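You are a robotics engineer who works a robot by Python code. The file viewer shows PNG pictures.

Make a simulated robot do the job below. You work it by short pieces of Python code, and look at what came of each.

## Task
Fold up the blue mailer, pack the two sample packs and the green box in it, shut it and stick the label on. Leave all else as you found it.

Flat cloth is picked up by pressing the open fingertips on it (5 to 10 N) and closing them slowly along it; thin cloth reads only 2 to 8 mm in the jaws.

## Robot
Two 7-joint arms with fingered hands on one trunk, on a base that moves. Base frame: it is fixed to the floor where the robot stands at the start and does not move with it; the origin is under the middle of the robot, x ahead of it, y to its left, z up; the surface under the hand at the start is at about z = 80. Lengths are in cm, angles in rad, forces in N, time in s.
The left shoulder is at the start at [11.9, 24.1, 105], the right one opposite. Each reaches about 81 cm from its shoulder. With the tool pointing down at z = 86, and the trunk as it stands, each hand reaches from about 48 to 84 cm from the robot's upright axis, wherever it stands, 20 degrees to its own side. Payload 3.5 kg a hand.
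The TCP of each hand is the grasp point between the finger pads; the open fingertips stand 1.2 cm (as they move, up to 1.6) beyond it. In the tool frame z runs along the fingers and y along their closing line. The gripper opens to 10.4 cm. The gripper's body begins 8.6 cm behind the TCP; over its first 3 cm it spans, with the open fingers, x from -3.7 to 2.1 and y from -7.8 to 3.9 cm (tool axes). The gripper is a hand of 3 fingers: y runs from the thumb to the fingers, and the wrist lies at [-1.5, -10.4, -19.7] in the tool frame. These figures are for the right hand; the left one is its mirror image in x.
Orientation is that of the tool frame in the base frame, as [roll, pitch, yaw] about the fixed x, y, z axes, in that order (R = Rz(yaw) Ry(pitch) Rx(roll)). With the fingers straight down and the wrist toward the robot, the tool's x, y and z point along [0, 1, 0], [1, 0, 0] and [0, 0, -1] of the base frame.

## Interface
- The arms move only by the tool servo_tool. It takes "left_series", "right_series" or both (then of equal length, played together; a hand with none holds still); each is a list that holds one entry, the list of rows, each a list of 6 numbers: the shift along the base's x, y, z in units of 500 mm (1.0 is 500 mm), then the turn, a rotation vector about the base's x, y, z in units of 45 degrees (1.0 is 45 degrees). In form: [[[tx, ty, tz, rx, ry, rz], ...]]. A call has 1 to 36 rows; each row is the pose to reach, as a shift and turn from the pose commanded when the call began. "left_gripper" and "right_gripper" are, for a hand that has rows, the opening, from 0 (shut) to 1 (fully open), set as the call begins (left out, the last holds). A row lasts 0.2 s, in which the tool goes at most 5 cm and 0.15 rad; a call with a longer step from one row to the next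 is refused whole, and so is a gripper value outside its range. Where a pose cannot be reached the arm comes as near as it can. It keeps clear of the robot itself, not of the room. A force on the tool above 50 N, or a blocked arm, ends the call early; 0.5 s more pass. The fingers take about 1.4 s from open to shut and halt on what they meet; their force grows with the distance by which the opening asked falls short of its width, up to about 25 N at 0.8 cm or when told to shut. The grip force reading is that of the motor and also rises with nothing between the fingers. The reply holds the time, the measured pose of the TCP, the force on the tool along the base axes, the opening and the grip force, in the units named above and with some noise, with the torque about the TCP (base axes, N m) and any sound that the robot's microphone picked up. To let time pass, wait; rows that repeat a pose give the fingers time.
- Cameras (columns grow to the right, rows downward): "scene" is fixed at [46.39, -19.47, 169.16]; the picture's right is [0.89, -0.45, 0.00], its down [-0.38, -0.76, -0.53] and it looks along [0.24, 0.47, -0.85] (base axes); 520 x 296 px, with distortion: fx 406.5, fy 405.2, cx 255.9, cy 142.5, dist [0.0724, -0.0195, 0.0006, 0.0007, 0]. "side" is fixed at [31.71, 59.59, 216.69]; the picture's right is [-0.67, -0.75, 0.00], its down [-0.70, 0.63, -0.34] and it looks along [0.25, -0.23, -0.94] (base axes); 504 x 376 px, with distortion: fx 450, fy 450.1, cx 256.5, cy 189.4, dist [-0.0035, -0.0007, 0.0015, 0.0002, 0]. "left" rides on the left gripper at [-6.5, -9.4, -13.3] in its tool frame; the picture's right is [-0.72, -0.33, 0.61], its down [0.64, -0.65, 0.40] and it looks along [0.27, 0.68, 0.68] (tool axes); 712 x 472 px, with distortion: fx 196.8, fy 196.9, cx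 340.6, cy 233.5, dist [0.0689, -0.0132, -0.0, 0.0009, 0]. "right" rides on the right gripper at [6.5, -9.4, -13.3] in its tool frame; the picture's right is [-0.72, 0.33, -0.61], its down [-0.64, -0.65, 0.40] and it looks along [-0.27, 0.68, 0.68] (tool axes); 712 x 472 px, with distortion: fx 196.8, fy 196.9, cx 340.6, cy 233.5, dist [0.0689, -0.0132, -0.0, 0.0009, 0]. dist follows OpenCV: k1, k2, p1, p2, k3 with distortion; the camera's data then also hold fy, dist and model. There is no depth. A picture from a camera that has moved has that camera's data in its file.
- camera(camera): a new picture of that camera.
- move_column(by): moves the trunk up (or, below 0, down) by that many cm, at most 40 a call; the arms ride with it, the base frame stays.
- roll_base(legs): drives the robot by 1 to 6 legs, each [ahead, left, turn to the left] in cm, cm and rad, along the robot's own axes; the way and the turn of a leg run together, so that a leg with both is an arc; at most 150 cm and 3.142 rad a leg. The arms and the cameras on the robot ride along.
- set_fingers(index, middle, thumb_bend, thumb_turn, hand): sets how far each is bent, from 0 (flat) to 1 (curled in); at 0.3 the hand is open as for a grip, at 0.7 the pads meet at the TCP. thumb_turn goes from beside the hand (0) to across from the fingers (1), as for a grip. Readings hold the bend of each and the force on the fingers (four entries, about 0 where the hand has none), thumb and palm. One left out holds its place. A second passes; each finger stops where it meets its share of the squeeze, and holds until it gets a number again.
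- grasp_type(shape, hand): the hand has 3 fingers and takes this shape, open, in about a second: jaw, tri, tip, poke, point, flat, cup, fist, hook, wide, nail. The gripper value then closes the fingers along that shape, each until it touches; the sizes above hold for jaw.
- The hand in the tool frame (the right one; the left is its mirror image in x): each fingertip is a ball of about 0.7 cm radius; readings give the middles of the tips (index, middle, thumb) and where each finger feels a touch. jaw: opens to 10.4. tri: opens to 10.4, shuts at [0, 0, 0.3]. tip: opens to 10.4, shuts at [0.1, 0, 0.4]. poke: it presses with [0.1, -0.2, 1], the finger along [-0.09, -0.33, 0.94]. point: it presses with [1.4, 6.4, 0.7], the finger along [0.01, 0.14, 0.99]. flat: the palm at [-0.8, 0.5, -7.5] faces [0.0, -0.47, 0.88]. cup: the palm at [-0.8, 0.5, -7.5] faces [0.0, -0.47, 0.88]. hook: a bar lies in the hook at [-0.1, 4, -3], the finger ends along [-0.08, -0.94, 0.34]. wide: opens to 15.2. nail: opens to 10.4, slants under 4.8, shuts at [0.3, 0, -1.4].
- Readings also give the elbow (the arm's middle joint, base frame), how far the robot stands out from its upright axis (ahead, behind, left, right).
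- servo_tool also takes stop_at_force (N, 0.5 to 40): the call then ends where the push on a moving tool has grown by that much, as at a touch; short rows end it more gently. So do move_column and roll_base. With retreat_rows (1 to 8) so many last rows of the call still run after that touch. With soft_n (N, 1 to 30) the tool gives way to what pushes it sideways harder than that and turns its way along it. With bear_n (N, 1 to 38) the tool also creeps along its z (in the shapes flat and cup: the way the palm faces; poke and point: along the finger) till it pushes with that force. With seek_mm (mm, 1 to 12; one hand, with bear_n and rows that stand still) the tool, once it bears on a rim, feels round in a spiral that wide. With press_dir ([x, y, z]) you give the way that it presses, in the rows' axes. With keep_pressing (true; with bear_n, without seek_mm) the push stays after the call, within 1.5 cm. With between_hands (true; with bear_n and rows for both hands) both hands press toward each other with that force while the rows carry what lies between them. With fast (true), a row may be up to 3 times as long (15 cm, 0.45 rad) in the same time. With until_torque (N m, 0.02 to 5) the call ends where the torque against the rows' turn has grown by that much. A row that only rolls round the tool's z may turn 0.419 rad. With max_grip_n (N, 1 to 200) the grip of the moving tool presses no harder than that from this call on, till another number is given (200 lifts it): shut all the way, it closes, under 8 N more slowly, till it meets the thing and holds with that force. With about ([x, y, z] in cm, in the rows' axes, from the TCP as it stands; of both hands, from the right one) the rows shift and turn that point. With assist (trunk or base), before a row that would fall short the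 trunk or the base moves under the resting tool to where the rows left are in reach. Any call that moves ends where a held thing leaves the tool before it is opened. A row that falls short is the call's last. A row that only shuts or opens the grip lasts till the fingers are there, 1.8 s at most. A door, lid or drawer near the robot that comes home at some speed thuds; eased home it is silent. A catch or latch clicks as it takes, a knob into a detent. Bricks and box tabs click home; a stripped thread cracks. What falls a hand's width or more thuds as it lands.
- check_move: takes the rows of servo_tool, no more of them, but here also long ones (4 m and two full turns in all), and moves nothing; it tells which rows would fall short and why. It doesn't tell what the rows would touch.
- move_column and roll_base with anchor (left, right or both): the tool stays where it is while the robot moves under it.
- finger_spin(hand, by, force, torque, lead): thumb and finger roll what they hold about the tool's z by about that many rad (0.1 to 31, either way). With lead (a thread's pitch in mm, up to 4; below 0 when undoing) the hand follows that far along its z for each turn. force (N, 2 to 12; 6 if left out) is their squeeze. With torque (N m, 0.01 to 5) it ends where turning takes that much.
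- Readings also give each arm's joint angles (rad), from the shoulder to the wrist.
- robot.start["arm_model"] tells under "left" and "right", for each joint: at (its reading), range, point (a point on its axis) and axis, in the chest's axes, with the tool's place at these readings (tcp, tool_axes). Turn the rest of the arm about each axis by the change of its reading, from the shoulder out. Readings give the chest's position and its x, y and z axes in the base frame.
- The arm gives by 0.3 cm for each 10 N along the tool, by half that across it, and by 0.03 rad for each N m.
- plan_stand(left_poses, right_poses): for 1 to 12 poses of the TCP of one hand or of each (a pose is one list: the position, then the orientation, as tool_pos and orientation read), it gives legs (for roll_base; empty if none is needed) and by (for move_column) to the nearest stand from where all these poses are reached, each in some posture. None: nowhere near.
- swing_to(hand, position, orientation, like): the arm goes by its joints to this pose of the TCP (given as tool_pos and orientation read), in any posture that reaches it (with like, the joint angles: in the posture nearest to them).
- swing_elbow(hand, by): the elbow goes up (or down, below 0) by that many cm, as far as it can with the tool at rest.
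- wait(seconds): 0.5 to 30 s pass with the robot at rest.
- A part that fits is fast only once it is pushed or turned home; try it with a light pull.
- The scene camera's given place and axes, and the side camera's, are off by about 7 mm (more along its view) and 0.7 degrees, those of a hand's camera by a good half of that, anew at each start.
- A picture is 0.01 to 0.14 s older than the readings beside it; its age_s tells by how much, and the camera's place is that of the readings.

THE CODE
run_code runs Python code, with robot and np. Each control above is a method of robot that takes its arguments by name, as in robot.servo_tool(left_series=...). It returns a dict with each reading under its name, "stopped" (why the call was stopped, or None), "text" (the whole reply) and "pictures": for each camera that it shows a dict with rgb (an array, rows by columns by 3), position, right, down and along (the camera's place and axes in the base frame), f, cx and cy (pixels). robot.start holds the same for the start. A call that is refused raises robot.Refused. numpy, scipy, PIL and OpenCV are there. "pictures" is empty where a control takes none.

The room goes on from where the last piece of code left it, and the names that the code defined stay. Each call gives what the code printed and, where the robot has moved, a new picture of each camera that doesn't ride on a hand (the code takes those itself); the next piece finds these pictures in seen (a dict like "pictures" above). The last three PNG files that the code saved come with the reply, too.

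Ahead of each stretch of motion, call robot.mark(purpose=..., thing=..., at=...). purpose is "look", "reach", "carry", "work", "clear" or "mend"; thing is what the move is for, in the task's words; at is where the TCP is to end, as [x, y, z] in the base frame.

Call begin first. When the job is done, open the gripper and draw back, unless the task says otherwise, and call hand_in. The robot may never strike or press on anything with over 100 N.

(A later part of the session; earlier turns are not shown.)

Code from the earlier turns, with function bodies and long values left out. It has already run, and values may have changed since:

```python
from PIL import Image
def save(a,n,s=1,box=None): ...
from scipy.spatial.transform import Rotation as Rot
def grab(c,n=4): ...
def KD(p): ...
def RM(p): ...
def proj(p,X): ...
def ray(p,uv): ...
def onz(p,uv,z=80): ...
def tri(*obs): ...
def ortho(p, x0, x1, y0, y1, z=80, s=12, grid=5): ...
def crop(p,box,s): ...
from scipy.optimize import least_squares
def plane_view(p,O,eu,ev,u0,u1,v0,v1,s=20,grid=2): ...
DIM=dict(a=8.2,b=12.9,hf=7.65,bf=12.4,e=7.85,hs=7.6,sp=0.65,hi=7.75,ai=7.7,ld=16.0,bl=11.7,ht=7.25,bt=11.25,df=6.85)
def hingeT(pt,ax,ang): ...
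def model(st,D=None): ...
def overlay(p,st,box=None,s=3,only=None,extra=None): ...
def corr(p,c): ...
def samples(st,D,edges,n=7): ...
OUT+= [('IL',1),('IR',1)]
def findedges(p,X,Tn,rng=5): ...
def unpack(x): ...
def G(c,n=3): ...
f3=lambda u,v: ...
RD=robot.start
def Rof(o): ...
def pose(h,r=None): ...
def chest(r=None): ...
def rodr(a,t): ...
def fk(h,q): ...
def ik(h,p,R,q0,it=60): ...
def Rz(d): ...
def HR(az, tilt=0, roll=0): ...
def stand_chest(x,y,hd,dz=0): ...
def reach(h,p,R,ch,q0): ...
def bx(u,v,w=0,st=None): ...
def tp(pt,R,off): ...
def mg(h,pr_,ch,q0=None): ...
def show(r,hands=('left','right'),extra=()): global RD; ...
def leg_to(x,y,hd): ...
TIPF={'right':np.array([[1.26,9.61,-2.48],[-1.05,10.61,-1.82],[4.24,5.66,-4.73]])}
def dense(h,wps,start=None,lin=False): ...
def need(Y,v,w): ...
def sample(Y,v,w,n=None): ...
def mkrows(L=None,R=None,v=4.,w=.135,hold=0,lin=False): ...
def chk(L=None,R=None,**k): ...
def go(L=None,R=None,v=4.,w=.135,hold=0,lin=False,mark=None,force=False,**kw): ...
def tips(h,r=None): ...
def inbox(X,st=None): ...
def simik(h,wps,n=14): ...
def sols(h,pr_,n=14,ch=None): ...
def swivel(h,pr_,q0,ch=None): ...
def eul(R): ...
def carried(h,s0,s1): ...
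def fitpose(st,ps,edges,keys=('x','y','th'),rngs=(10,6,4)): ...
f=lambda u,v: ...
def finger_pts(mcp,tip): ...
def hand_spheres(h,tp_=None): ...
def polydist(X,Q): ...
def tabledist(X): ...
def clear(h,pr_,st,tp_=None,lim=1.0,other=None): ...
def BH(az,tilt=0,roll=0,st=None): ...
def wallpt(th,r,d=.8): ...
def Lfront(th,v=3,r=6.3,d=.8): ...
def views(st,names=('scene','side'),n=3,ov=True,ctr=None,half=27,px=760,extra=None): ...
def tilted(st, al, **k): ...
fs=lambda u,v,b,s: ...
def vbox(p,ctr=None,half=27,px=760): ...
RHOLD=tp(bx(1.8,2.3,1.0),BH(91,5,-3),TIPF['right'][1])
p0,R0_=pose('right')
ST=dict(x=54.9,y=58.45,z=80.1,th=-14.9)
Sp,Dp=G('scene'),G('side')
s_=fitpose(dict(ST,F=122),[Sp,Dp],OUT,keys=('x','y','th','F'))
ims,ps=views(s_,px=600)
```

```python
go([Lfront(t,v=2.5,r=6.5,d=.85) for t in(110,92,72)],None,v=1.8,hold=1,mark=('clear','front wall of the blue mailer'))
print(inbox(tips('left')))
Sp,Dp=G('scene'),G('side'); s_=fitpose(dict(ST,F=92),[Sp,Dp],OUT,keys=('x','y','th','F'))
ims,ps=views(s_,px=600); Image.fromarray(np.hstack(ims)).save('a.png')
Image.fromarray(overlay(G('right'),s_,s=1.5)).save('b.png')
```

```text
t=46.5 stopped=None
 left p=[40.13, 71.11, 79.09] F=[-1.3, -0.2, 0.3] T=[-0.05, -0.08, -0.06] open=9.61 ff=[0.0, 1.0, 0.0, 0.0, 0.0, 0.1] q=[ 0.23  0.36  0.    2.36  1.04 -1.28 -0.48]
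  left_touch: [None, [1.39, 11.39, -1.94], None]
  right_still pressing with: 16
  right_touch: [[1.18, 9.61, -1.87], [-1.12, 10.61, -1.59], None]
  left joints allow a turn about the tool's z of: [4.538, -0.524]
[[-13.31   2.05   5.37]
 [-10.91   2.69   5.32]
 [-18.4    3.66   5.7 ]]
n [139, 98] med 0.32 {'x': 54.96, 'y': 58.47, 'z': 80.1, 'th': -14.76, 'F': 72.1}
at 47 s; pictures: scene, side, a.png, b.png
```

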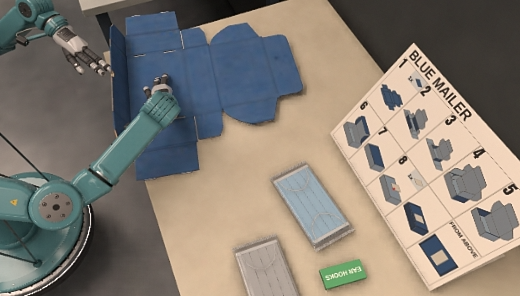

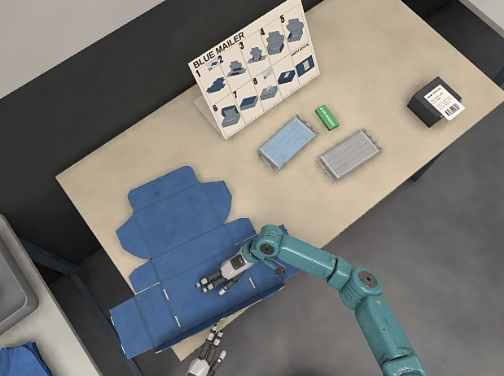

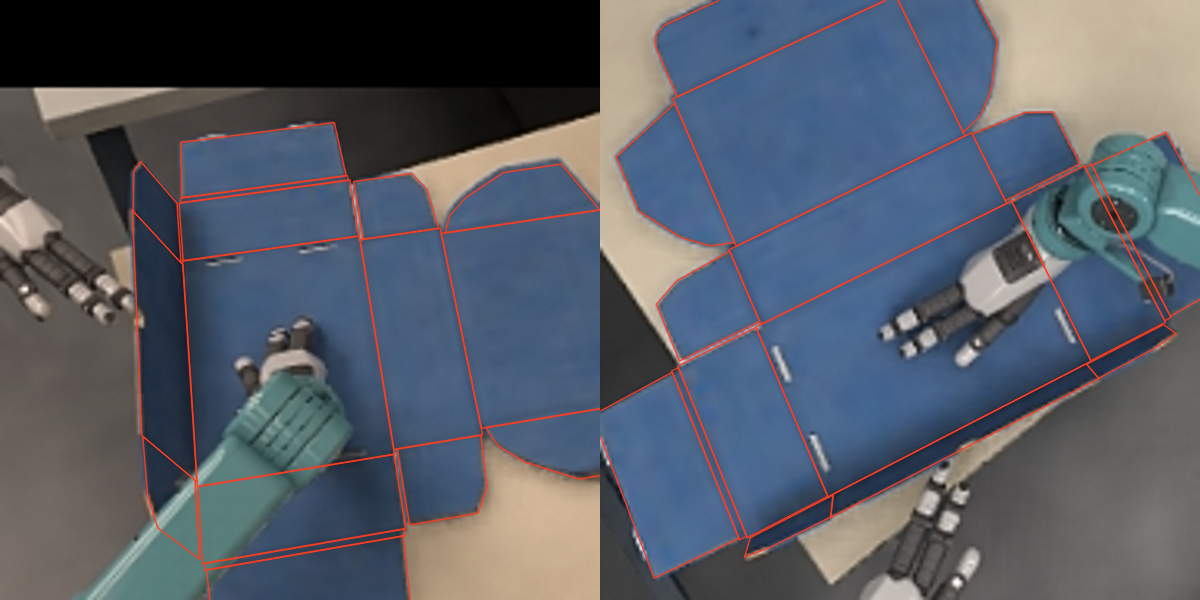

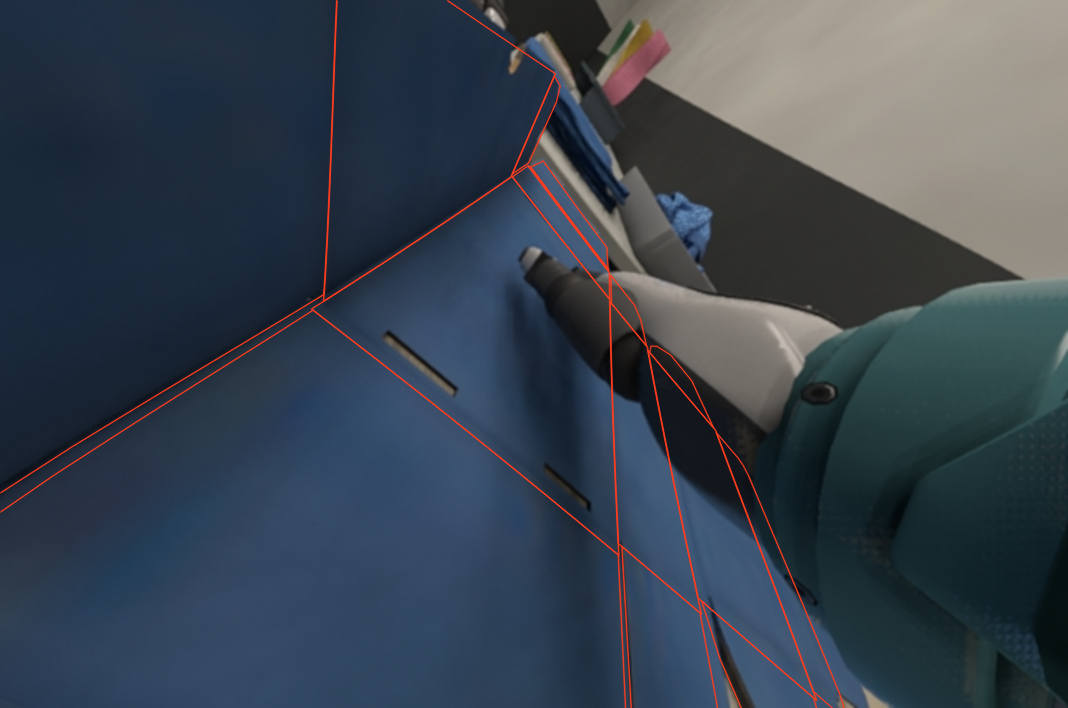

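```python
ST=dict(x=54.96,y=58.47,z=80.1,th=-14.78)
RHOLD=tp(bx(6.4,2.3,1.15),BH(91,5,-3),TIPF['right'][1]); p0,R0_=pose('right')
def Lfront(th,v=2.5,r=6.3,d=.85):
    a,b=wallpt(th,r,d); return tp(bx(-8.21+a,v,b),BH(np.interp(th,[0,120],[-45,-50]),np.interp(th,[0,120,170],[35,22,8])),TIPF['left'][1])
for th in(130,150,165,175): print(th,clear('right',RHOLD,dict(ST,F=th),TIPF['right'],lim=1.0),clear('left',Lfront(th),dict(ST,F=th),TIPF['left'],other=RHOLD+(TIPF['right'],)))
go(None,[(p0+[.7,-.2,1.0],R0_),(RHOLD[0]+[-.6,.2,.5],RHOLD[1]),RHOLD],v=2.2,mark=('reach','floor of the blue mailer'))
r=show(robot.servo_tool(right_series=[[[0]*6]*5],bear_n=14,press_dir=[0,0,-1],keep_pressing=True),hands=['right'])
print(inbox(tips('right')))
go([Lfront(t) for t in(90,110,130,150,170)],None,v=1.5,hold=3,mark=('work','front wall of the blue mailer'))
print(inbox(tips('left')))
Sp,Dp=G('scene'),G('side'); s_=fitpose(dict(ST,F=168),[Sp,Dp],OUT,keys=('x','y','th'))
ims,ps=views(s_,px=600); Image.fromarray(np.hstack(ims)).save('a.png')
```

```text
130 {'base:index': 0.8, 'base:middle': 0.4, 'table:index': 1.0, 'table:middle': 0.5} {'F:middle': 0.1}
150 {'base:index': 0.8, 'base:middle': 0.4, 'table:index': 1.0, 'table:middle': 0.5} {'F:middle': 0.1}
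165 {'base:index': 0.8, 'base:middle': 0.4, 'table:index': 1.0, 'table:middle': 0.5} {'F:middle': 0.1}
175 {'base:index': 0.8, 'base:middle': 0.4, 'table:index': 1.0, 'table:middle': 0.5} {'base:middle': 0.6, 'F:index': 0.8, 'F:middle': 0.1, 'table:middle': 0.8}
t=48.0 stopped=None
 right p=[58.07, 49.06, 78.27] F=[-3.9, 0.0, 10.3] T=[1.06, -0.41, 0.37] open=9.58 ff=[0.1, 10.6, 0.0, 0.1, 0.0, 0.0] q=[ 1.48  0.18 -0.91  0.79  1.51 -1.32 -1.13]
  right_touch: [None, [-0.49, 10.46, -1.33], None]
  right joints allow a turn about the tool's z of: [2.793, -0.175]
t=49.6 stopped=None
 right p=[58.31, 48.98, 78.02] F=[-2.4, -1.5, 12.6] T=[1.27, -0.44, 0.22] open=9.58 ff=[0.2, 12.2, 0.0, 0.1, 0.0, 0.0] q=[ 1.47  0.18 -0.91  0.78  1.51 -1.31 -1.14]
  left_mean force: [0.17, -0.09, -0.14]
  right_mean force: [-3.79, -1.0, 11.49]
  right_still pressing with: 14
  right_touch: [None, [-1.26, 10.82, -1.58], None]
  right joints allow a turn about the tool's z of: [2.793, -0.175]
[[ 3.94  1.11  0.97]
 [ 6.36  2.32  0.6 ]
 [ 1.13 -3.19  2.79]]
t=52.5 stopped=None
 left p=[48.03, 69.94, 79.55] F=[-6.7, 3.0, 9.6] T=[-1.04, -0.83, -0.41] open=9.61 ff=[0.0, 11.8, 0.0, 0.1, 0.0, 0.0] q=[ 0.7   0.39 -0.22  2.03  0.94 -1.52 -0.36]
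  left_mean force: [-6.22, 3.71, 11.49]
  left_touch: [None, [1.32, 11.62, -2.36], None]
  right_mean force: [-0.83, -1.72, 13.2]
  right_still pressing with: 14
  right_touch: [None, [-1.09, 10.61, -1.67], None]
  left joints allow a turn about the tool's z of: [3.142, -1.745]
[[-4.84  1.62  3.58]
 [-2.29  1.95  4.06]
 [-9.73  3.22  5.05]]
n [121, 88] med 0.28 {'x': 57.04, 'y': 57.82, 'z': 80.1, 'th': -15.16, 'F': 168}
at 53 s; pictures: scene, side, a.png
```

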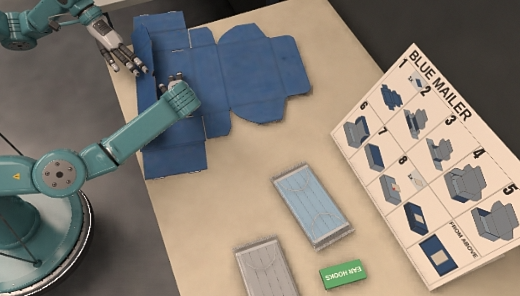

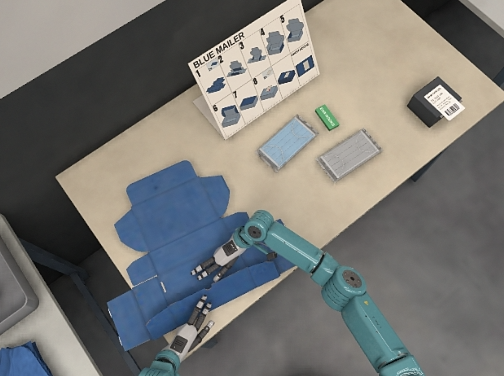

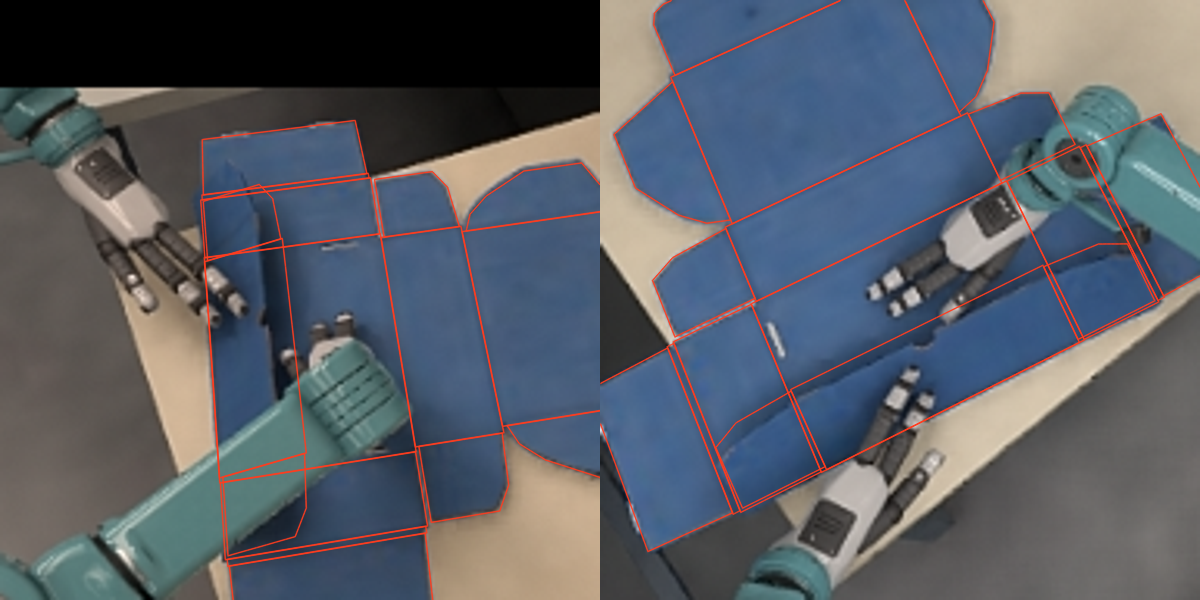

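```python
ST=dict(x=57.04,y=57.82,z=80.1,th=-15.16)
Rp=G('right'); Image.fromarray(np.hstack([overlay(Rp,dict(ST,F=135),(0,0,500,472),1.5),overlay(ps[1],dict(ST,F=135),(130,240,300,370),708/130)])).save('b.png')
r=robot.wait(seconds=2); print(r['left_mean force'],r['left_finger forces']); RD=r
go([Lfront(t,r=6.2) for t in(125,105,85,65,50)],None,v=1.8,hold=1,mark=('clear','front wall of the blue mailer'))
print(inbox(tips('left')))
Sp,Dp=G('scene'),G('side'); s_=fitpose(dict(ST,F=70),[Sp,Dp],OUT,keys=('x','y','th','F'))
ims,ps=views(s_,px=600); Image.fromarray(np.hstack(ims)).save('a.png')
```

```text
[-6.12, 1.63, 11.74] [0.0, 14.1, 0.0, 0.1, 0.0, 0.1]
t=56.8 stopped=None
 left p=[40.72, 70.65, 76.64] F=[0.8, -1.0, -0.3] T=[0.0, 0.01, 0.0] open=9.61 ff=[0.0, 0.0, 0.0, 0.0, 0.0, 0.1] q=[ 0.19  0.34 -0.02  2.3   1.01 -1.22 -0.54]
  right_still pressing with: 14
  right_touch: [None, [-0.95, 10.71, -1.61], None]
  left joints allow a turn about the tool's z of: [4.712, -0.698]
[[-14.67   1.93   2.98]
 [-12.25   2.74   2.96]
 [-19.8    3.4    3.32]]
n [147, 124] med 0.29 {'x': 57.02, 'y': 57.81, 'z': 80.1, 'th': -15.14, 'F': 77.43}
at 57 s; pictures: scene, side, b.png, a.png
```

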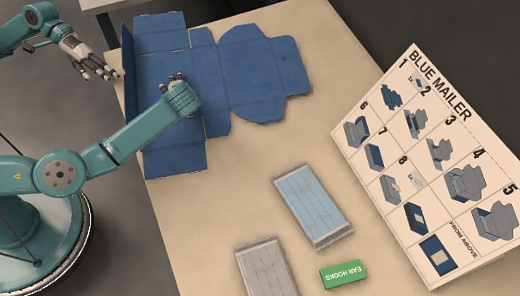

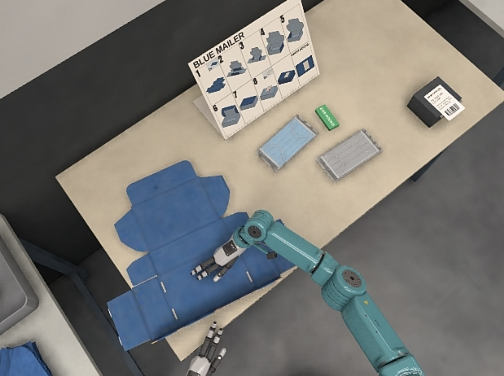

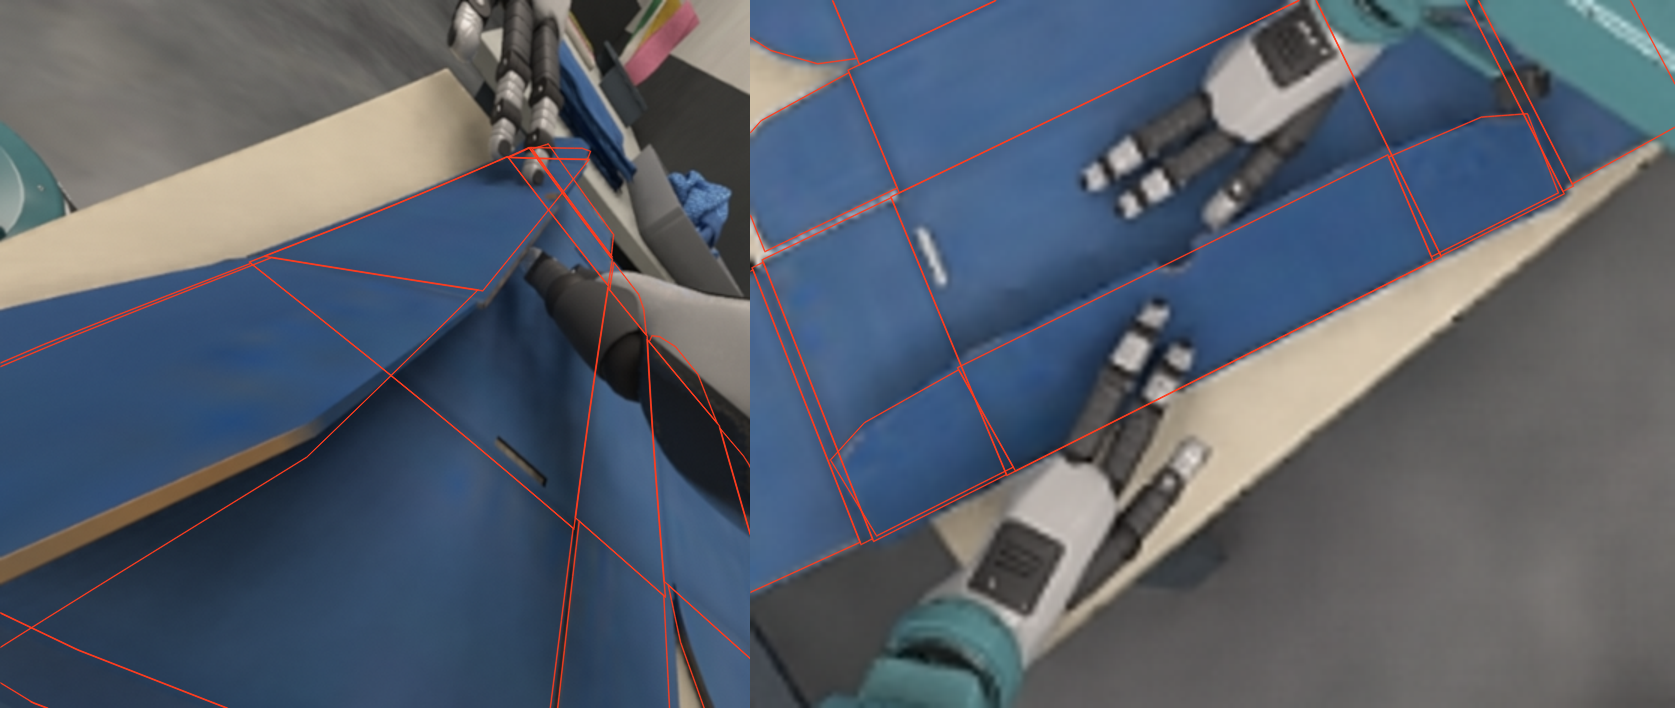

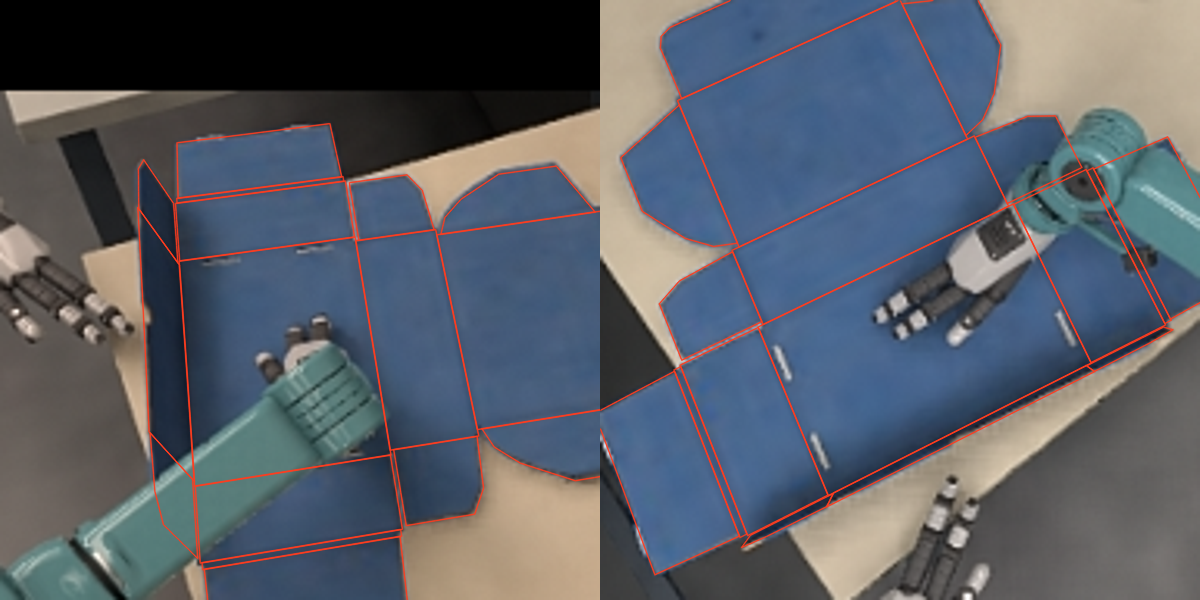

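```python
ST=dict(x=57.02,y=57.81,z=80.1,th=-15.14,F=77.4)
for h in('left','right'):
    o=robot.check_move(**{h+'_series':[[[0]*6]]}); T_=np.array([v for k,v in o.items() if 'fingertips' in k][0]); print(h,T_-tips(h),RD[h+'_contact_force'],RD[h+'_wrist_torque'])
p,R=pose('right'); print(np.degrees(Rot.from_matrix(R@RHOLD[1].T).as_rotvec()),np.degrees(.03*np.array(RD['right_wrist_torque'])))
p,R=pose('left'); print(np.degrees(Rot.from_matrix(R@Lfront(50)[1].T).as_rotvec()),p-Lfront(50,r=6.2)[0])
```

```text
left [[-0.19 -0.02  0.02]
 [-0.13 -0.07 -0.06]
 [-0.22 -0.09 -0.02]] [0.8, -1.0, -0.3] [0.0, 0.01, 0.0]
right [[ 0.06 -0.13 -1.42]
 [-0.05 -0.18 -1.5 ]
 [ 0.   -0.01 -1.19]] [-1.4, -1.0, 13.8] [1.44, -0.52, 0.03]
[-0.54  0.39  0.37] [ 2.48 -0.89  0.05]
[2.3  2.72 0.49] [ 0.26  0.19 -0.84]
at 57 s; pictures: scene, side
```

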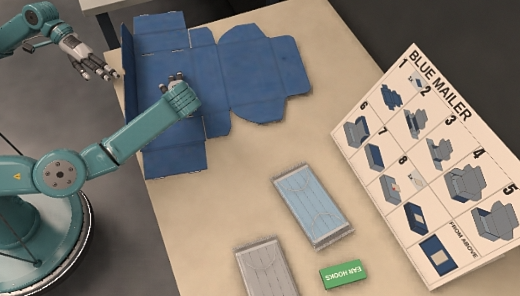

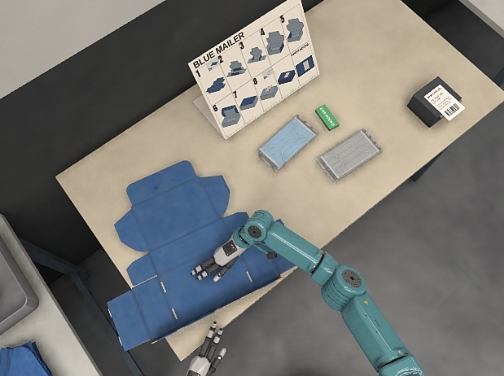

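```python
def cmdpose(h):
    p,R=pose(h); F=np.array(RD[h+'_contact_force']); t=np.array(RD[h+'_wrist_torque'])
    if np.linalg.norm(t)>.12: R=Rot.from_rotvec(-.03*t).as_matrix()@R
    o=robot.check_move(**{h+'_series':[[[0]*6]]}); T_=np.array([v for k,v in o.items() if 'fingertips' in k][0])
    pc=(T_-np.array(RD[h+'_fingertips'])@R.T).mean(0)
    return (pc if np.linalg.norm(pc-p)>.15 else (pc+p)/2),R
def mkrows(L=None,R=None,v=4.,w=.135,hold=0,lin=False):
    Ys={h:dense(h,x,start=cmdpose(h),lin=lin) for h,x in(('left',L),('right',R)) if x}
    n=max(len(sample(Y,v,w)) for Y in Ys.values()); o={}
    for h,Y in Ys.items():
        Z=sample(Y,v,w,n); Z=np.vstack([Z]+[Z[-1:]]*hold); o[h+'_series']=[Z.tolist()]
    return o
def JAW(h,g=1.):
    y=.7+5.2*g; z=.35+2.2*g*(1-g); t=np.array([[.6,y,z],[-1.1,y,z],[0,-y-.08,z-.12]]); return t*([-1,1,1] if h=='left' else 1)
def sweep(h,wps,st,tp_=None,n=14,other=None,lim=.6,start=None):
    p0,R0_=start or pose(h); Y=dense(h,wps,start=(p0,R0_)); o={}
    for i in np.linspace(0,599,n).astype(int)[1:]:
        for k,v in clear(h,(p0+Y[i,:3],Rot.from_rotvec(Y[i,3:]).as_matrix()@R0_),st,tp_,lim=lim,other=other).items():
            if v<o.get(k,(9,))[0]: o[k]=(v,round(i/599,2))
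    print('sweep',h,o); return o
a,b=wallpt(77.4,4.6,0); GL=(bx(-8.21+a,4.5,b),BH(0,12.6))
PRE=(GL[0]-GL[1][:,2]*5.5,GL[1])
RUP=tp(bx(4,-4,4),BH(91,5,-3),TIPF['right'][1])
WL=[tp(bx(-13.5,5,9),BH(-28,24),TIPF['left'][1]),PRE]
sweep('left',WL,ST,other=RUP); sweep('left',[GL],ST,JAW('left',.5),start=PRE,other=RUP); print(clear('left',PRE,ST,JAW('left',1)))
p0,R0_=pose('right'); WR=[(p0+[0,0,1.2],R0_),RUP]
go(WL,WR,v=3,mark=('reach','front wall of the blue mailer',GL[0]))
r=robot.grasp_type(shape='jaw',hand='left'); RD=r
Sp,Dp=G('scene'),G('side'); s_=fitpose(ST,[Sp,Dp],OUT,keys=('x','y','th','F'))
Image.fromarray(overlay(G('left'),s_,s=1.5)).save('a.png')
```

```text
sweep left {}
sweep left {}
{}
Traceback (most recent call last):
  File "code32", line 28, in <module>
    go(WL,WR,v=3,mark=('reach','front wall of the blue mailer',GL[0]))
    ~~^^^^^^^^^^^^^^^^^^^^^^^^^^^^^^^^^^^^^^^^^^^^^^^^^^^^^^^^^^^^^^^^
  File "code12", line 38, in go
    if 'fall short' in t and not force: raise RuntimeError(t)
                                        ^^^^^^^^^^^^^^^^^^^^^
RuntimeError: left hand would fall short: row 3, 4, 5, 6, 7, 8, 9 (row 3: joint 4 at its end (1 is at the shoulder); short by 2.3 cm and 0.122 rad; another posture of the arm reaches the last pose; with assist the robot looks for a place from which the rows are in reach)
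left fingertips at the last pose, as now bent (base frame): [[56.4, 61.4, 94.4], [58.0, 63.4, 94.2], [51.4, 59.9, 95.8]]
right fingertips at the last pose, as now bent (base frame): [[57.3, 52.5, 84.5], [59.8, 52.9, 84.2], [53.4, 49.2, 86.3]]
at 57 s; pictures: scene, side
```

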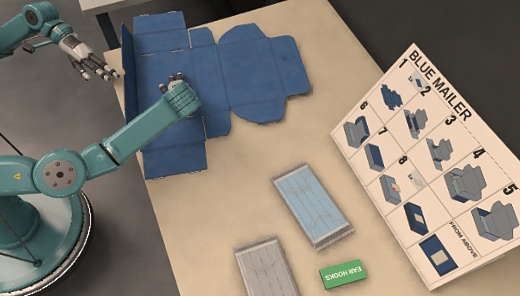

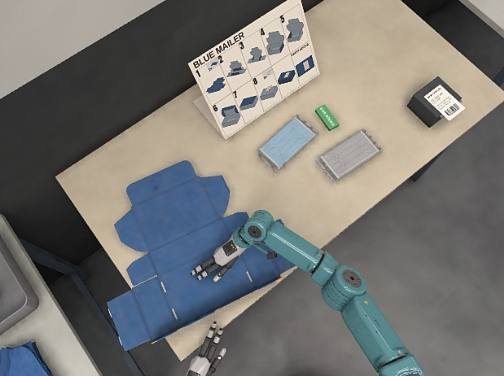

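```python
SC=dict(x=51.76,y=64.17,z=80.1,th=-8.5,F=77.4)
def GLf(st,v=3.5,ro=0):
    a,b=wallpt(77.4,4.6,0); return (bx(-8.21+a,v,b,st),BH(0,12.6,ro,st=st))
for ro in(0,-20,-35):
    print(ro,[mg('left',x,chest(),RD['left_joint angles']) for x in(GLf(ST,ro=ro),GLf(SC,ro=ro),(GLf(SC,ro=ro)[0]-GLf(SC,ro=ro)[1][:,2]*5,GLf(SC,ro=ro)[1]))], GLf(ST,ro=ro)[1][:,2])
GL=GLf(ST,ro=-25); PRE=(GL[0]-GL[1][:,2]*5.5,GL[1])
WL=[tp(bx(-12,3,9.5),BH(-45,24,-5),TIPF['left'][1]),tp(bx(-6,3,12.5),BH(-25,18,-15),TIPF['left'][1]),PRE]
sweep('left',WL,ST,other=RUP); sweep('left',[GL],ST,JAW('left',.5),start=PRE,other=RUP); chk(WL,WR)
```

```text
0 ['0.25(j6)', '0.06(j6)', 'X3'] [ 0.21 -0.06 -0.98]
-20 ['0.30(j4)', '0.00(j4)', 'X5'] [ 0.12 -0.38 -0.92]
-35 ['0.30(j4)', '0.00(j4)', 'X5'] [ 0.06 -0.6  -0.8 ]
sweep left {}
sweep left {}
11 rows: every row is in reach
left fingertips at the last pose, as now bent (base frame): [[57.2, 64.6, 94.0], [58.8, 66.2, 92.8], [52.5, 63.9, 96.4]]
right fingertips at the last pose, as now bent (base frame): [[57.3, 52.5, 84.5], [59.8, 52.9, 84.2], [53.4, 49.2, 86.3]]
at 57 s; pictures: scene, side
```

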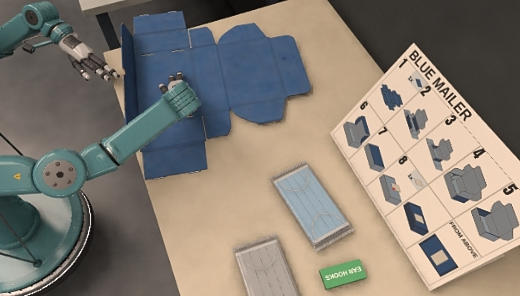

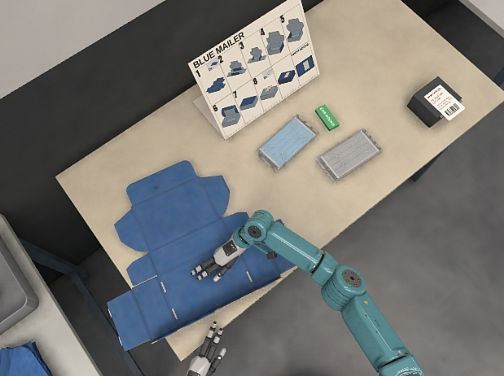

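```python
def GLf(st,v=3.5,ro=0,t=12.6):
    a,b=wallpt(77.4,4.8,0); return (bx(-8.21+a,v,b,st),BH(0,t,ro,st=st))
up=lambda g,d:(g[0]-g[1][:,2]*d,g[1])
for v in(3.5,-4,-8):
  for t in(12.6,3):
    for ro in(0,-20):
      print('L',v,t,ro,[mg('left',x,chest(),RD['left_joint angles']) for x in(up(GLf(ST,v,ro,t),5),GLf(SC,v,ro,t),up(GLf(SC,v,ro,t),4))])
for v in(3.5,-4):
  for ro in(0,25):
      print('R',v,ro,[mg('right',x,chest(),RD['right_joint angles']) for x in(up(GLf(ST,v,ro),5),GLf(SC,v,ro),up(GLf(SC,v,ro),4))])
```

```text
L 3.5 12.6 0 ['0.30(j4)', '0.05(j6)', 'X2']
L 3.5 12.6 -20 ['0.23(j4)', 'X1', 'X4']
L 3.5 3 0 ['0.46(j4)', 'X1', '0.15(j4)']
L 3.5 3 -20 ['0.38(j4)', '0.08(j4)', '0.06(j4)']
L -4 12.6 0 ['0.29(j6)', '0.06(j6)', 'X1']
L -4 12.6 -20 ['0.30(j4)', '0.10(j4)', '0.03(j4)']
L -4 3 0 ['0.52(j6)', 'X4', 'X6']
L -4 3 -20 ['0.44(j4)', '0.18(j4)', '0.14(j4)']
L -8 12.6 0 ['0.34(j6)', '0.05(j6)', 'X1']
L -8 12.6 -20 ['0.37(j4)', '0.17(j6)', '0.08(j6)']
L -8 3 0 ['0.52(j6)', 'X6', 'X7']
L -8 3 -20 ['0.50(j4)', '0.26(j4)', '0.22(j4)']
R 3.5 0 ['0.36(j2)', '0.24(j2)', '0.24(j2)']
R 3.5 25 ['0.37(j6)', '0.30(j6)', '0.32(j6)']
R -4 0 ['0.40(j6)', '0.34(j6)', '0.39(j6)']
R -4 25 ['0.25(j4)', '0.26(j4)', '0.17(j4)']
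at 57 s; pictures: none, as the robot has not moved
```

```python
def minclear(h,pr_,sts,tp_,skip=('base','table')):
    nm,C,r=hand_spheres(h,tp_); X=pr_[0]+C@pr_[1].T; best=(9,'')
    for W in sts:
        for k,Q in W.items():
            if k in skip: continue
            d=polydist(X,Q)-r-.08; i=d.argmin()
            if d[i]<best[0]: best=(round(float(d[i]),1),k+':'+nm[i])
    return best
sts=[model(dict(SC,B=b,LID=l))[0] for b,l in((100,5),(112,5),(124,5),(130,5),(136,5))]
ch2=stand_chest(2,66,-10)
for nm_,tp_,off in(('jaw',JAW('right',0),np.array([0,.7,.35])),('flat',TIPF['right'],TIPF['right'][1])):
    res_=[]
    for u0 in(0,-1.5,-3):
      for v0 in(-2,-4,-6):
        for az in(80,92):
          for t in((25,35,42) if nm_=='jaw' else (8,15,20)):
            for ro in(-10,0,10):
                pr_=tp(bx(u0,v0,.8,0*0 or SC),BH(az,t,ro,SC),off); res_.append((minclear('right',pr_,sts,tp_),u0,v0,az,t,ro))
    for v0 in(-2,-4,-6):
        for u0 in(0,-1.5,-3): print(nm_,max([x for x in res_ if x[1]==u0 and x[2]==v0]))
```

```text
jaw ((-2.0, 'DR:wrist'), 0, -2, 92, 42, -10)
jaw ((-2.0, 'DR:wrist'), -1.5, -2, 80, 42, -10)
jaw ((-1.0, 'DR:wrist'), -3, -2, 80, 42, -10)
jaw ((-1.5, 'DR:thumb'), 0, -4, 92, 35, 10)
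jaw ((-1.3, 'DR:wrist'), -1.5, -4, 80, 42, -10)
jaw ((-0.5, 'DR:wrist'), -3, -4, 80, 42, -10)
jaw ((-1.5, 'LID:palm'), 0, -6, 92, 42, -10)
jaw ((-1.2, 'LID:palm'), -1.5, -6, 80, 42, -10)
jaw ((-0.2, 'LID:palm'), -3, -6, 80, 42, -10)
flat ((0.8, 'DR:wrist'), 0, -2, 80, 20, -10)
flat ((0.9, 'SR:thumb'), -1.5, -2, 92, 20, -10)
flat ((0.1, 'F:thumb'), -3, -2, 92, 20, 10)
flat ((1.3, 'DR:palm'), 0, -4, 80, 20, 0)
flat ((0.8, 'DR:palm'), -1.5, -4, 92, 20, 0)
flat ((0.1, 'F:thumb'), -3, -4, 92, 20, 10)
flat ((1.3, 'SR:thumb'), 0, -6, 80, 20, 0)
flat ((1.1, 'SR:thumb'), -1.5, -6, 92, 20, 0)
flat ((0.3, 'F:thumb'), -3, -6, 92, 15, 10)
at 57 s; pictures: none, as the robot has not moved
```

```python
GR=GLf(ST,-4,8); PRE=up(GR,5.5)
p0,R0_=pose('right'); WR=[(p0+[0,0,1.5],R0_),tp(bx(3.5,-1,9),BH(62,8,0),TIPF['right'][1]),PRE]
WL=[tp(np.array([43,73,88.]),HR(-62,22),TIPF['left'][1]),tp(np.array([54,82,92.]),HR(-68,12),TIPF['left'][1])]
sweep('right',WR,ST,other=WL[0]); sweep('left',WL,ST); sweep('right',[GR],ST,JAW('right',.5),start=PRE,other=WL[-1]); print(clear('right',PRE,ST,JAW('right',1)))
go(WL,WR,v=3.5,mark=('reach','front wall of the blue mailer',GR[0]))
r=robot.grasp_type(shape='jaw',hand='right'); RD=r
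Sp,Dp=G('scene'),G('side'); s_=fitpose(ST,[Sp,Dp],OUT,keys=('x','y','th','F'))
Image.fromarray(np.hstack([overlay(G('right'),s_,s=1.2),overlay(G('left'),s_,s=1.2)])).save('a.png')
```

```text
sweep right {}
sweep left {}
sweep right {}
{}
t=60.9 stopped=None
 left p=[49.24, 91.06, 88.11] F=[-0.8, -0.2, -0.7] T=[-0.01, 0.0, 0.01] open=9.61 ff=[0.0, 0.1, 0.0, 0.0, 0.0, 0.0] q=[ 0.69  0.9   0.14  1.82  1.62 -1.6  -0.66]
 right p=[45.63, 56.01, 90.06] F=[0.1, -0.4, 0.2] T=[-0.01, 0.02, 0.0] open=9.58 ff=[0.0, 0.1, 0.1, 0.0, 0.0, 0.0] q=[ 1.38  0.2  -1.07  2.12  0.34 -2.01  1.38]
  left joints allow a turn about the tool's z of: [2.618, -3.316]
  right joints allow a turn about the tool's z of: [0.0, -4.363]
n [156, 137] med 0.16 {'x': 56.81, 'y': 57.48, 'z': 80.1, 'th': -15.08, 'F': 80.06}
at 62 s; pictures: scene, side, a.png
```

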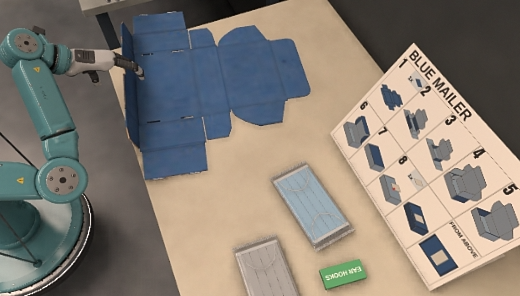

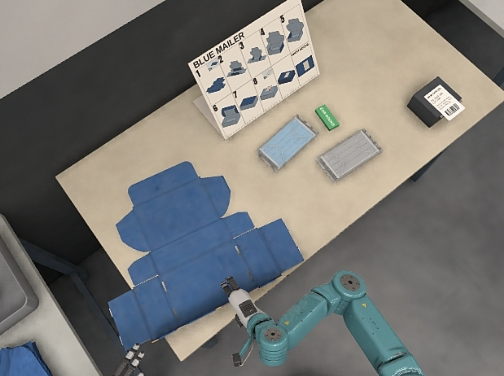

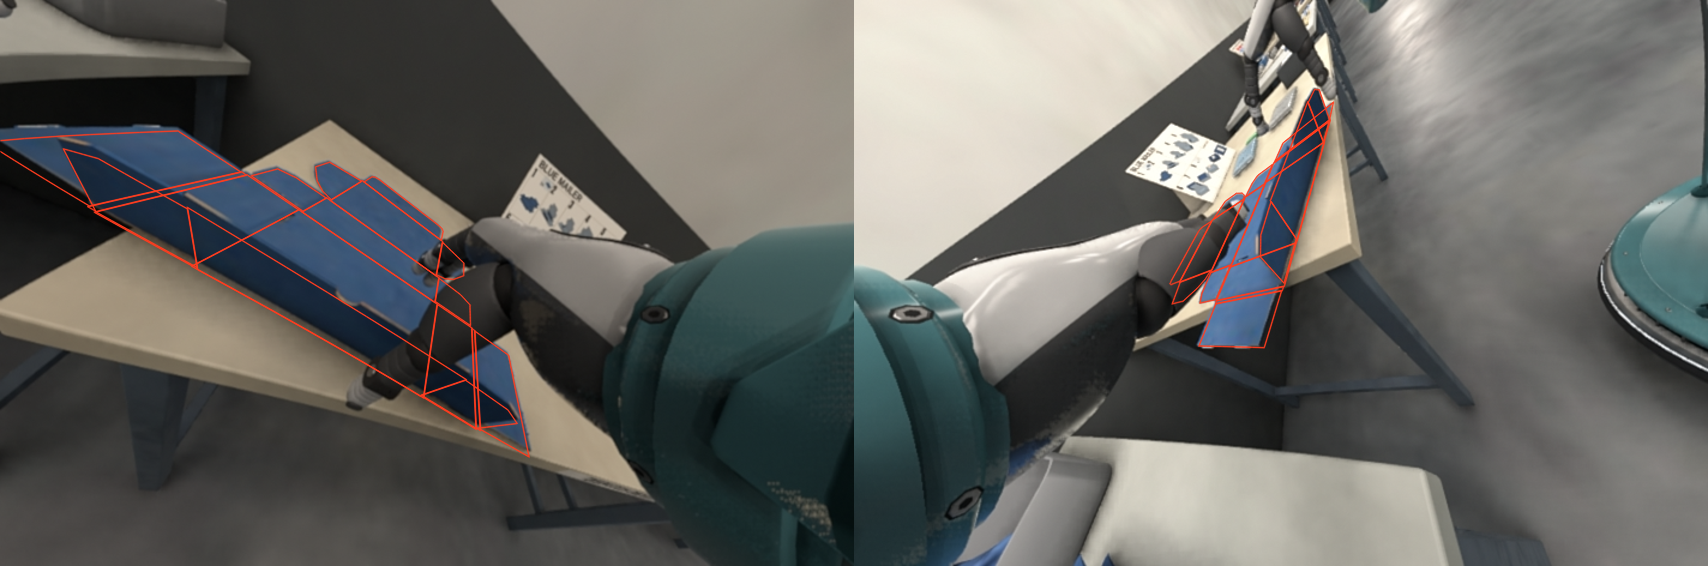

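```python
Rp,Lp=G('right'),G('left')
def fitgen(mk,x0,ps,edges,rngs=(12,8,5,4),pr=.02):
    x=np.array(x0,float)
    for rng in rngs:
        X,Tn=samples(mk(x),DIM,edges); E=[findedges(p,X,Tn,rng) for p in ps]; xs=x.copy()
        def res(x):
            X,_=samples(mk(x),DIM,edges); r=list((x-xs)*pr)
            for p,e in zip(ps,E):
                uv=proj(p,X); r+=[(uv[i]-q)@n for i,q,n in e]
            return np.array(r)
        o=least_squares(res,x,loss='cauchy',f_scale=.7); x=o.x
    print('n',[len(e) for e in E],'med',np.median(abs(o.fun)).round(2),x); return mk(x)
mk=lambda x: tilted(dict(x=x[0],y=x[1],z=80.1,th=x[2]),x[3],F=x[4])
s_=fitgen(mk,[56.8,57.5,-15.1,4,77],[Sp,Dp,Rp,Lp],OUT)
Image.fromarray(np.hstack([overlay(Rp,s_,(0,60,460,400),1.9),overlay(Lp,s_,(230,20,460,360),1.9)])).save('a.png')
```

```text
n [155, 141, 75, 73] med 0.28 [ 56.84  57.54 -15.07   1.31  78.84]
at 62 s; pictures: a.png
```

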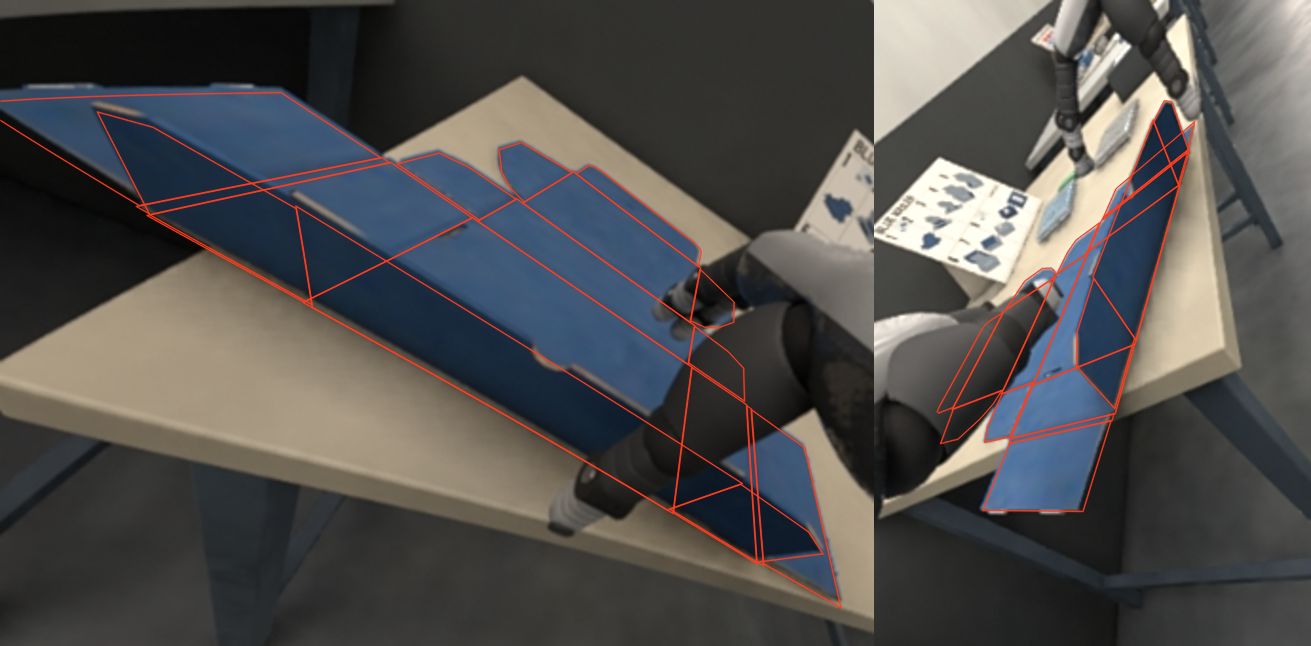

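```python
ST=dict(x=56.84,y=57.54,z=80.1,th=-15.07,F=78)
GR=GLf(ST,-4,8); GR=(GR[0]+[0,0,.5],GR[1])
go(None,[GR],v=1.5,mark=('reach','front wall of the blue mailer'),right_gripper=.25)
r=show(robot.servo_tool(right_series=[[[0]*6]],right_gripper=0,max_grip_n=16),hands=['right'])
print(inbox(tips('right')))
def carried(h,s0,s1):
    p,R=cmdpose(h); dR=Rz(s1['th']-s0['th']); o0=np.array([s0['x'],s0['y'],0]);o1=np.array([s1['x'],s1['y'],0]); return o1+dR@(p-o0),dR@R
go(None,[carried('right',ST,SC)],v=1.3,hold=1,mark=('carry','blue mailer'))
Sp,Dp=G('scene'),G('side'); s_=fitgen(mk,[SC['x'],SC['y'],SC['th'],2,78],[Sp,Dp],OUT)
ims,ps=views(s_,px=600,ctr=bx(8,0,0,SC),half=33); Image.fromarray(np.hstack(ims)).save('a.png')
```

```text
t=64.5 stopped=None
 right p=[47.18, 56.14, 85.23] F=[-0.5, 0.3, 0.4] T=[-0.03, 0.0, 0.01] open=2.61 ff=[0.0, 0.0, 0.0, 0.0, 0.1, 0.1] q=[ 1.35  0.25 -1.2   2.04  0.29 -1.86  1.45]
  right joints allow a turn about the tool's z of: [0.175, -4.363]
t=66.0 stopped=None
 right p=[47.2, 56.13, 85.23] F=[-0.6, -0.2, 0.0] T=[-0.03, 0.0, 0.03] open=0.02 ff=[5.5, 6.0, 0.0, 0.0, 11.5, 0.0] q=[ 1.35  0.25 -1.2   2.04  0.29 -1.86  1.45]
  left_mean force: [-0.11, 0.09, 0.06]
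  right_mean force: [0.06, 0.02, 0.16]
  right_touch: [[0.52, 0.05, 0.33], [-1.07, 0.01, 0.34], [0.01, -0.3, 0.36]]
  right joints allow a turn about the tool's z of: [0.175, -4.363]
[[-8.34 -3.23  5.1 ]
 [-8.31 -4.93  4.7 ]
 [-9.72 -3.81  4.62]]
t=68.0 stopped=None
 right p=[42.39, 61.64, 85.39] F=[0.5, -0.7, 0.2] T=[-0.02, 0.03, -0.01] open=0.01 ff=[10.1, 4.3, 0.0, 0.0, 14.2, 0.1] q=[ 1.36  0.13 -1.29  2.13  0.29 -1.94  1.51]
  right_touch: [[0.71, 0.17, 0.36], [-1.06, -0.19, 0.35], [0.0, -0.24, 0.25]]
  right joints allow a turn about the tool's z of: [1.222, -4.538]
n [20, 15] med 0.59 [51.09 60.46 -6.14 10.38 95.81]
at 68 s; pictures: scene, side, a.png
```

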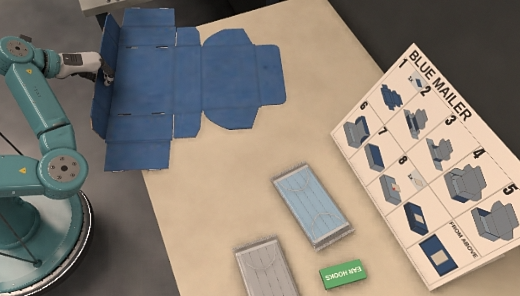

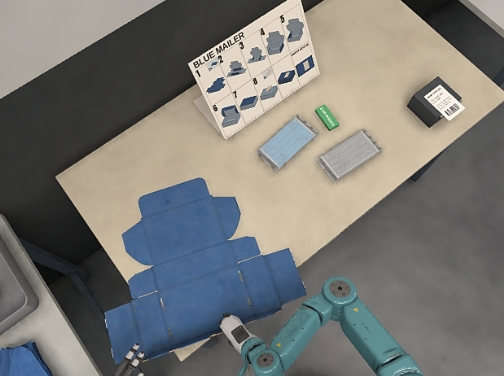

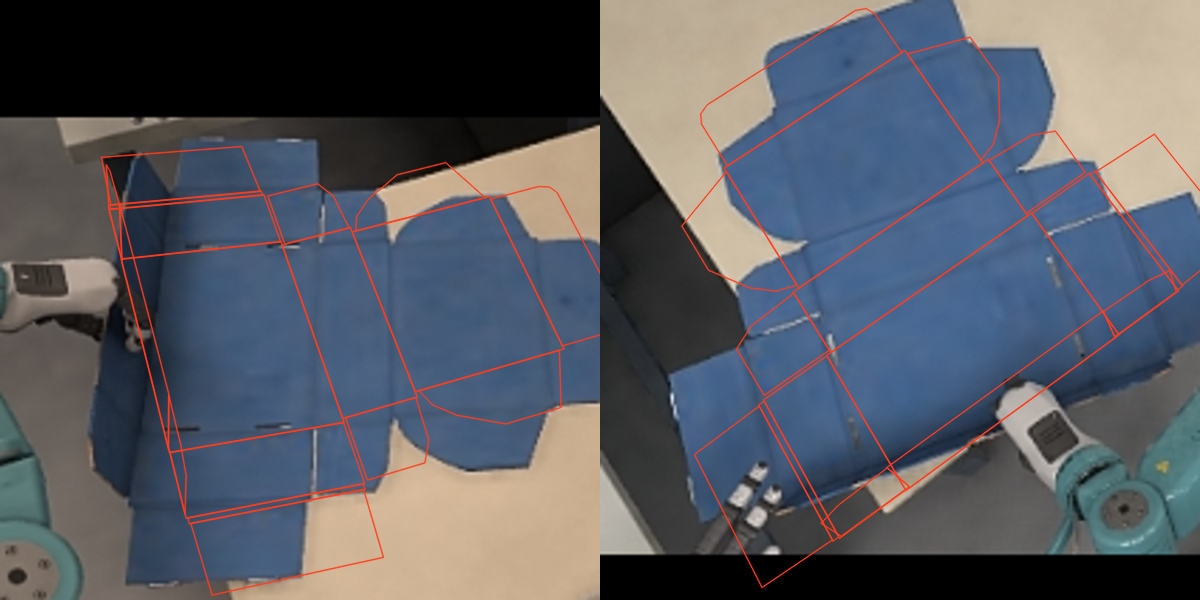

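```python
Rp,Lp=G('right'),G('left')
s_=fitgen(mk,[52,58.5,-25,6,75],[Sp,Dp],OUT,rngs=(16,12,8,5,4))
s_=fitgen(mk,[s_['x'],s_['y'],s_['th'],s_['ry'],s_['F']],[Sp,Dp,Rp,Lp],OUT)
ims,ps=views(s_,px=600,ctr=bx(8,0,0,SC),half=33); Image.fromarray(np.hstack(ims)).save('a.png')
Image.fromarray(np.hstack([overlay(Rp,s_,s=1.2),overlay(Lp,s_,s=1.2)])).save('b.png')
```

```text
n [157, 93] med 0.15 [ 51.99  61.93 -22.15   2.69  75.83]
n [157, 93, 65, 48] med 0.22 [ 52.03  61.99 -22.22   2.46  75.94]
at 68 s; pictures: a.png, b.png
```

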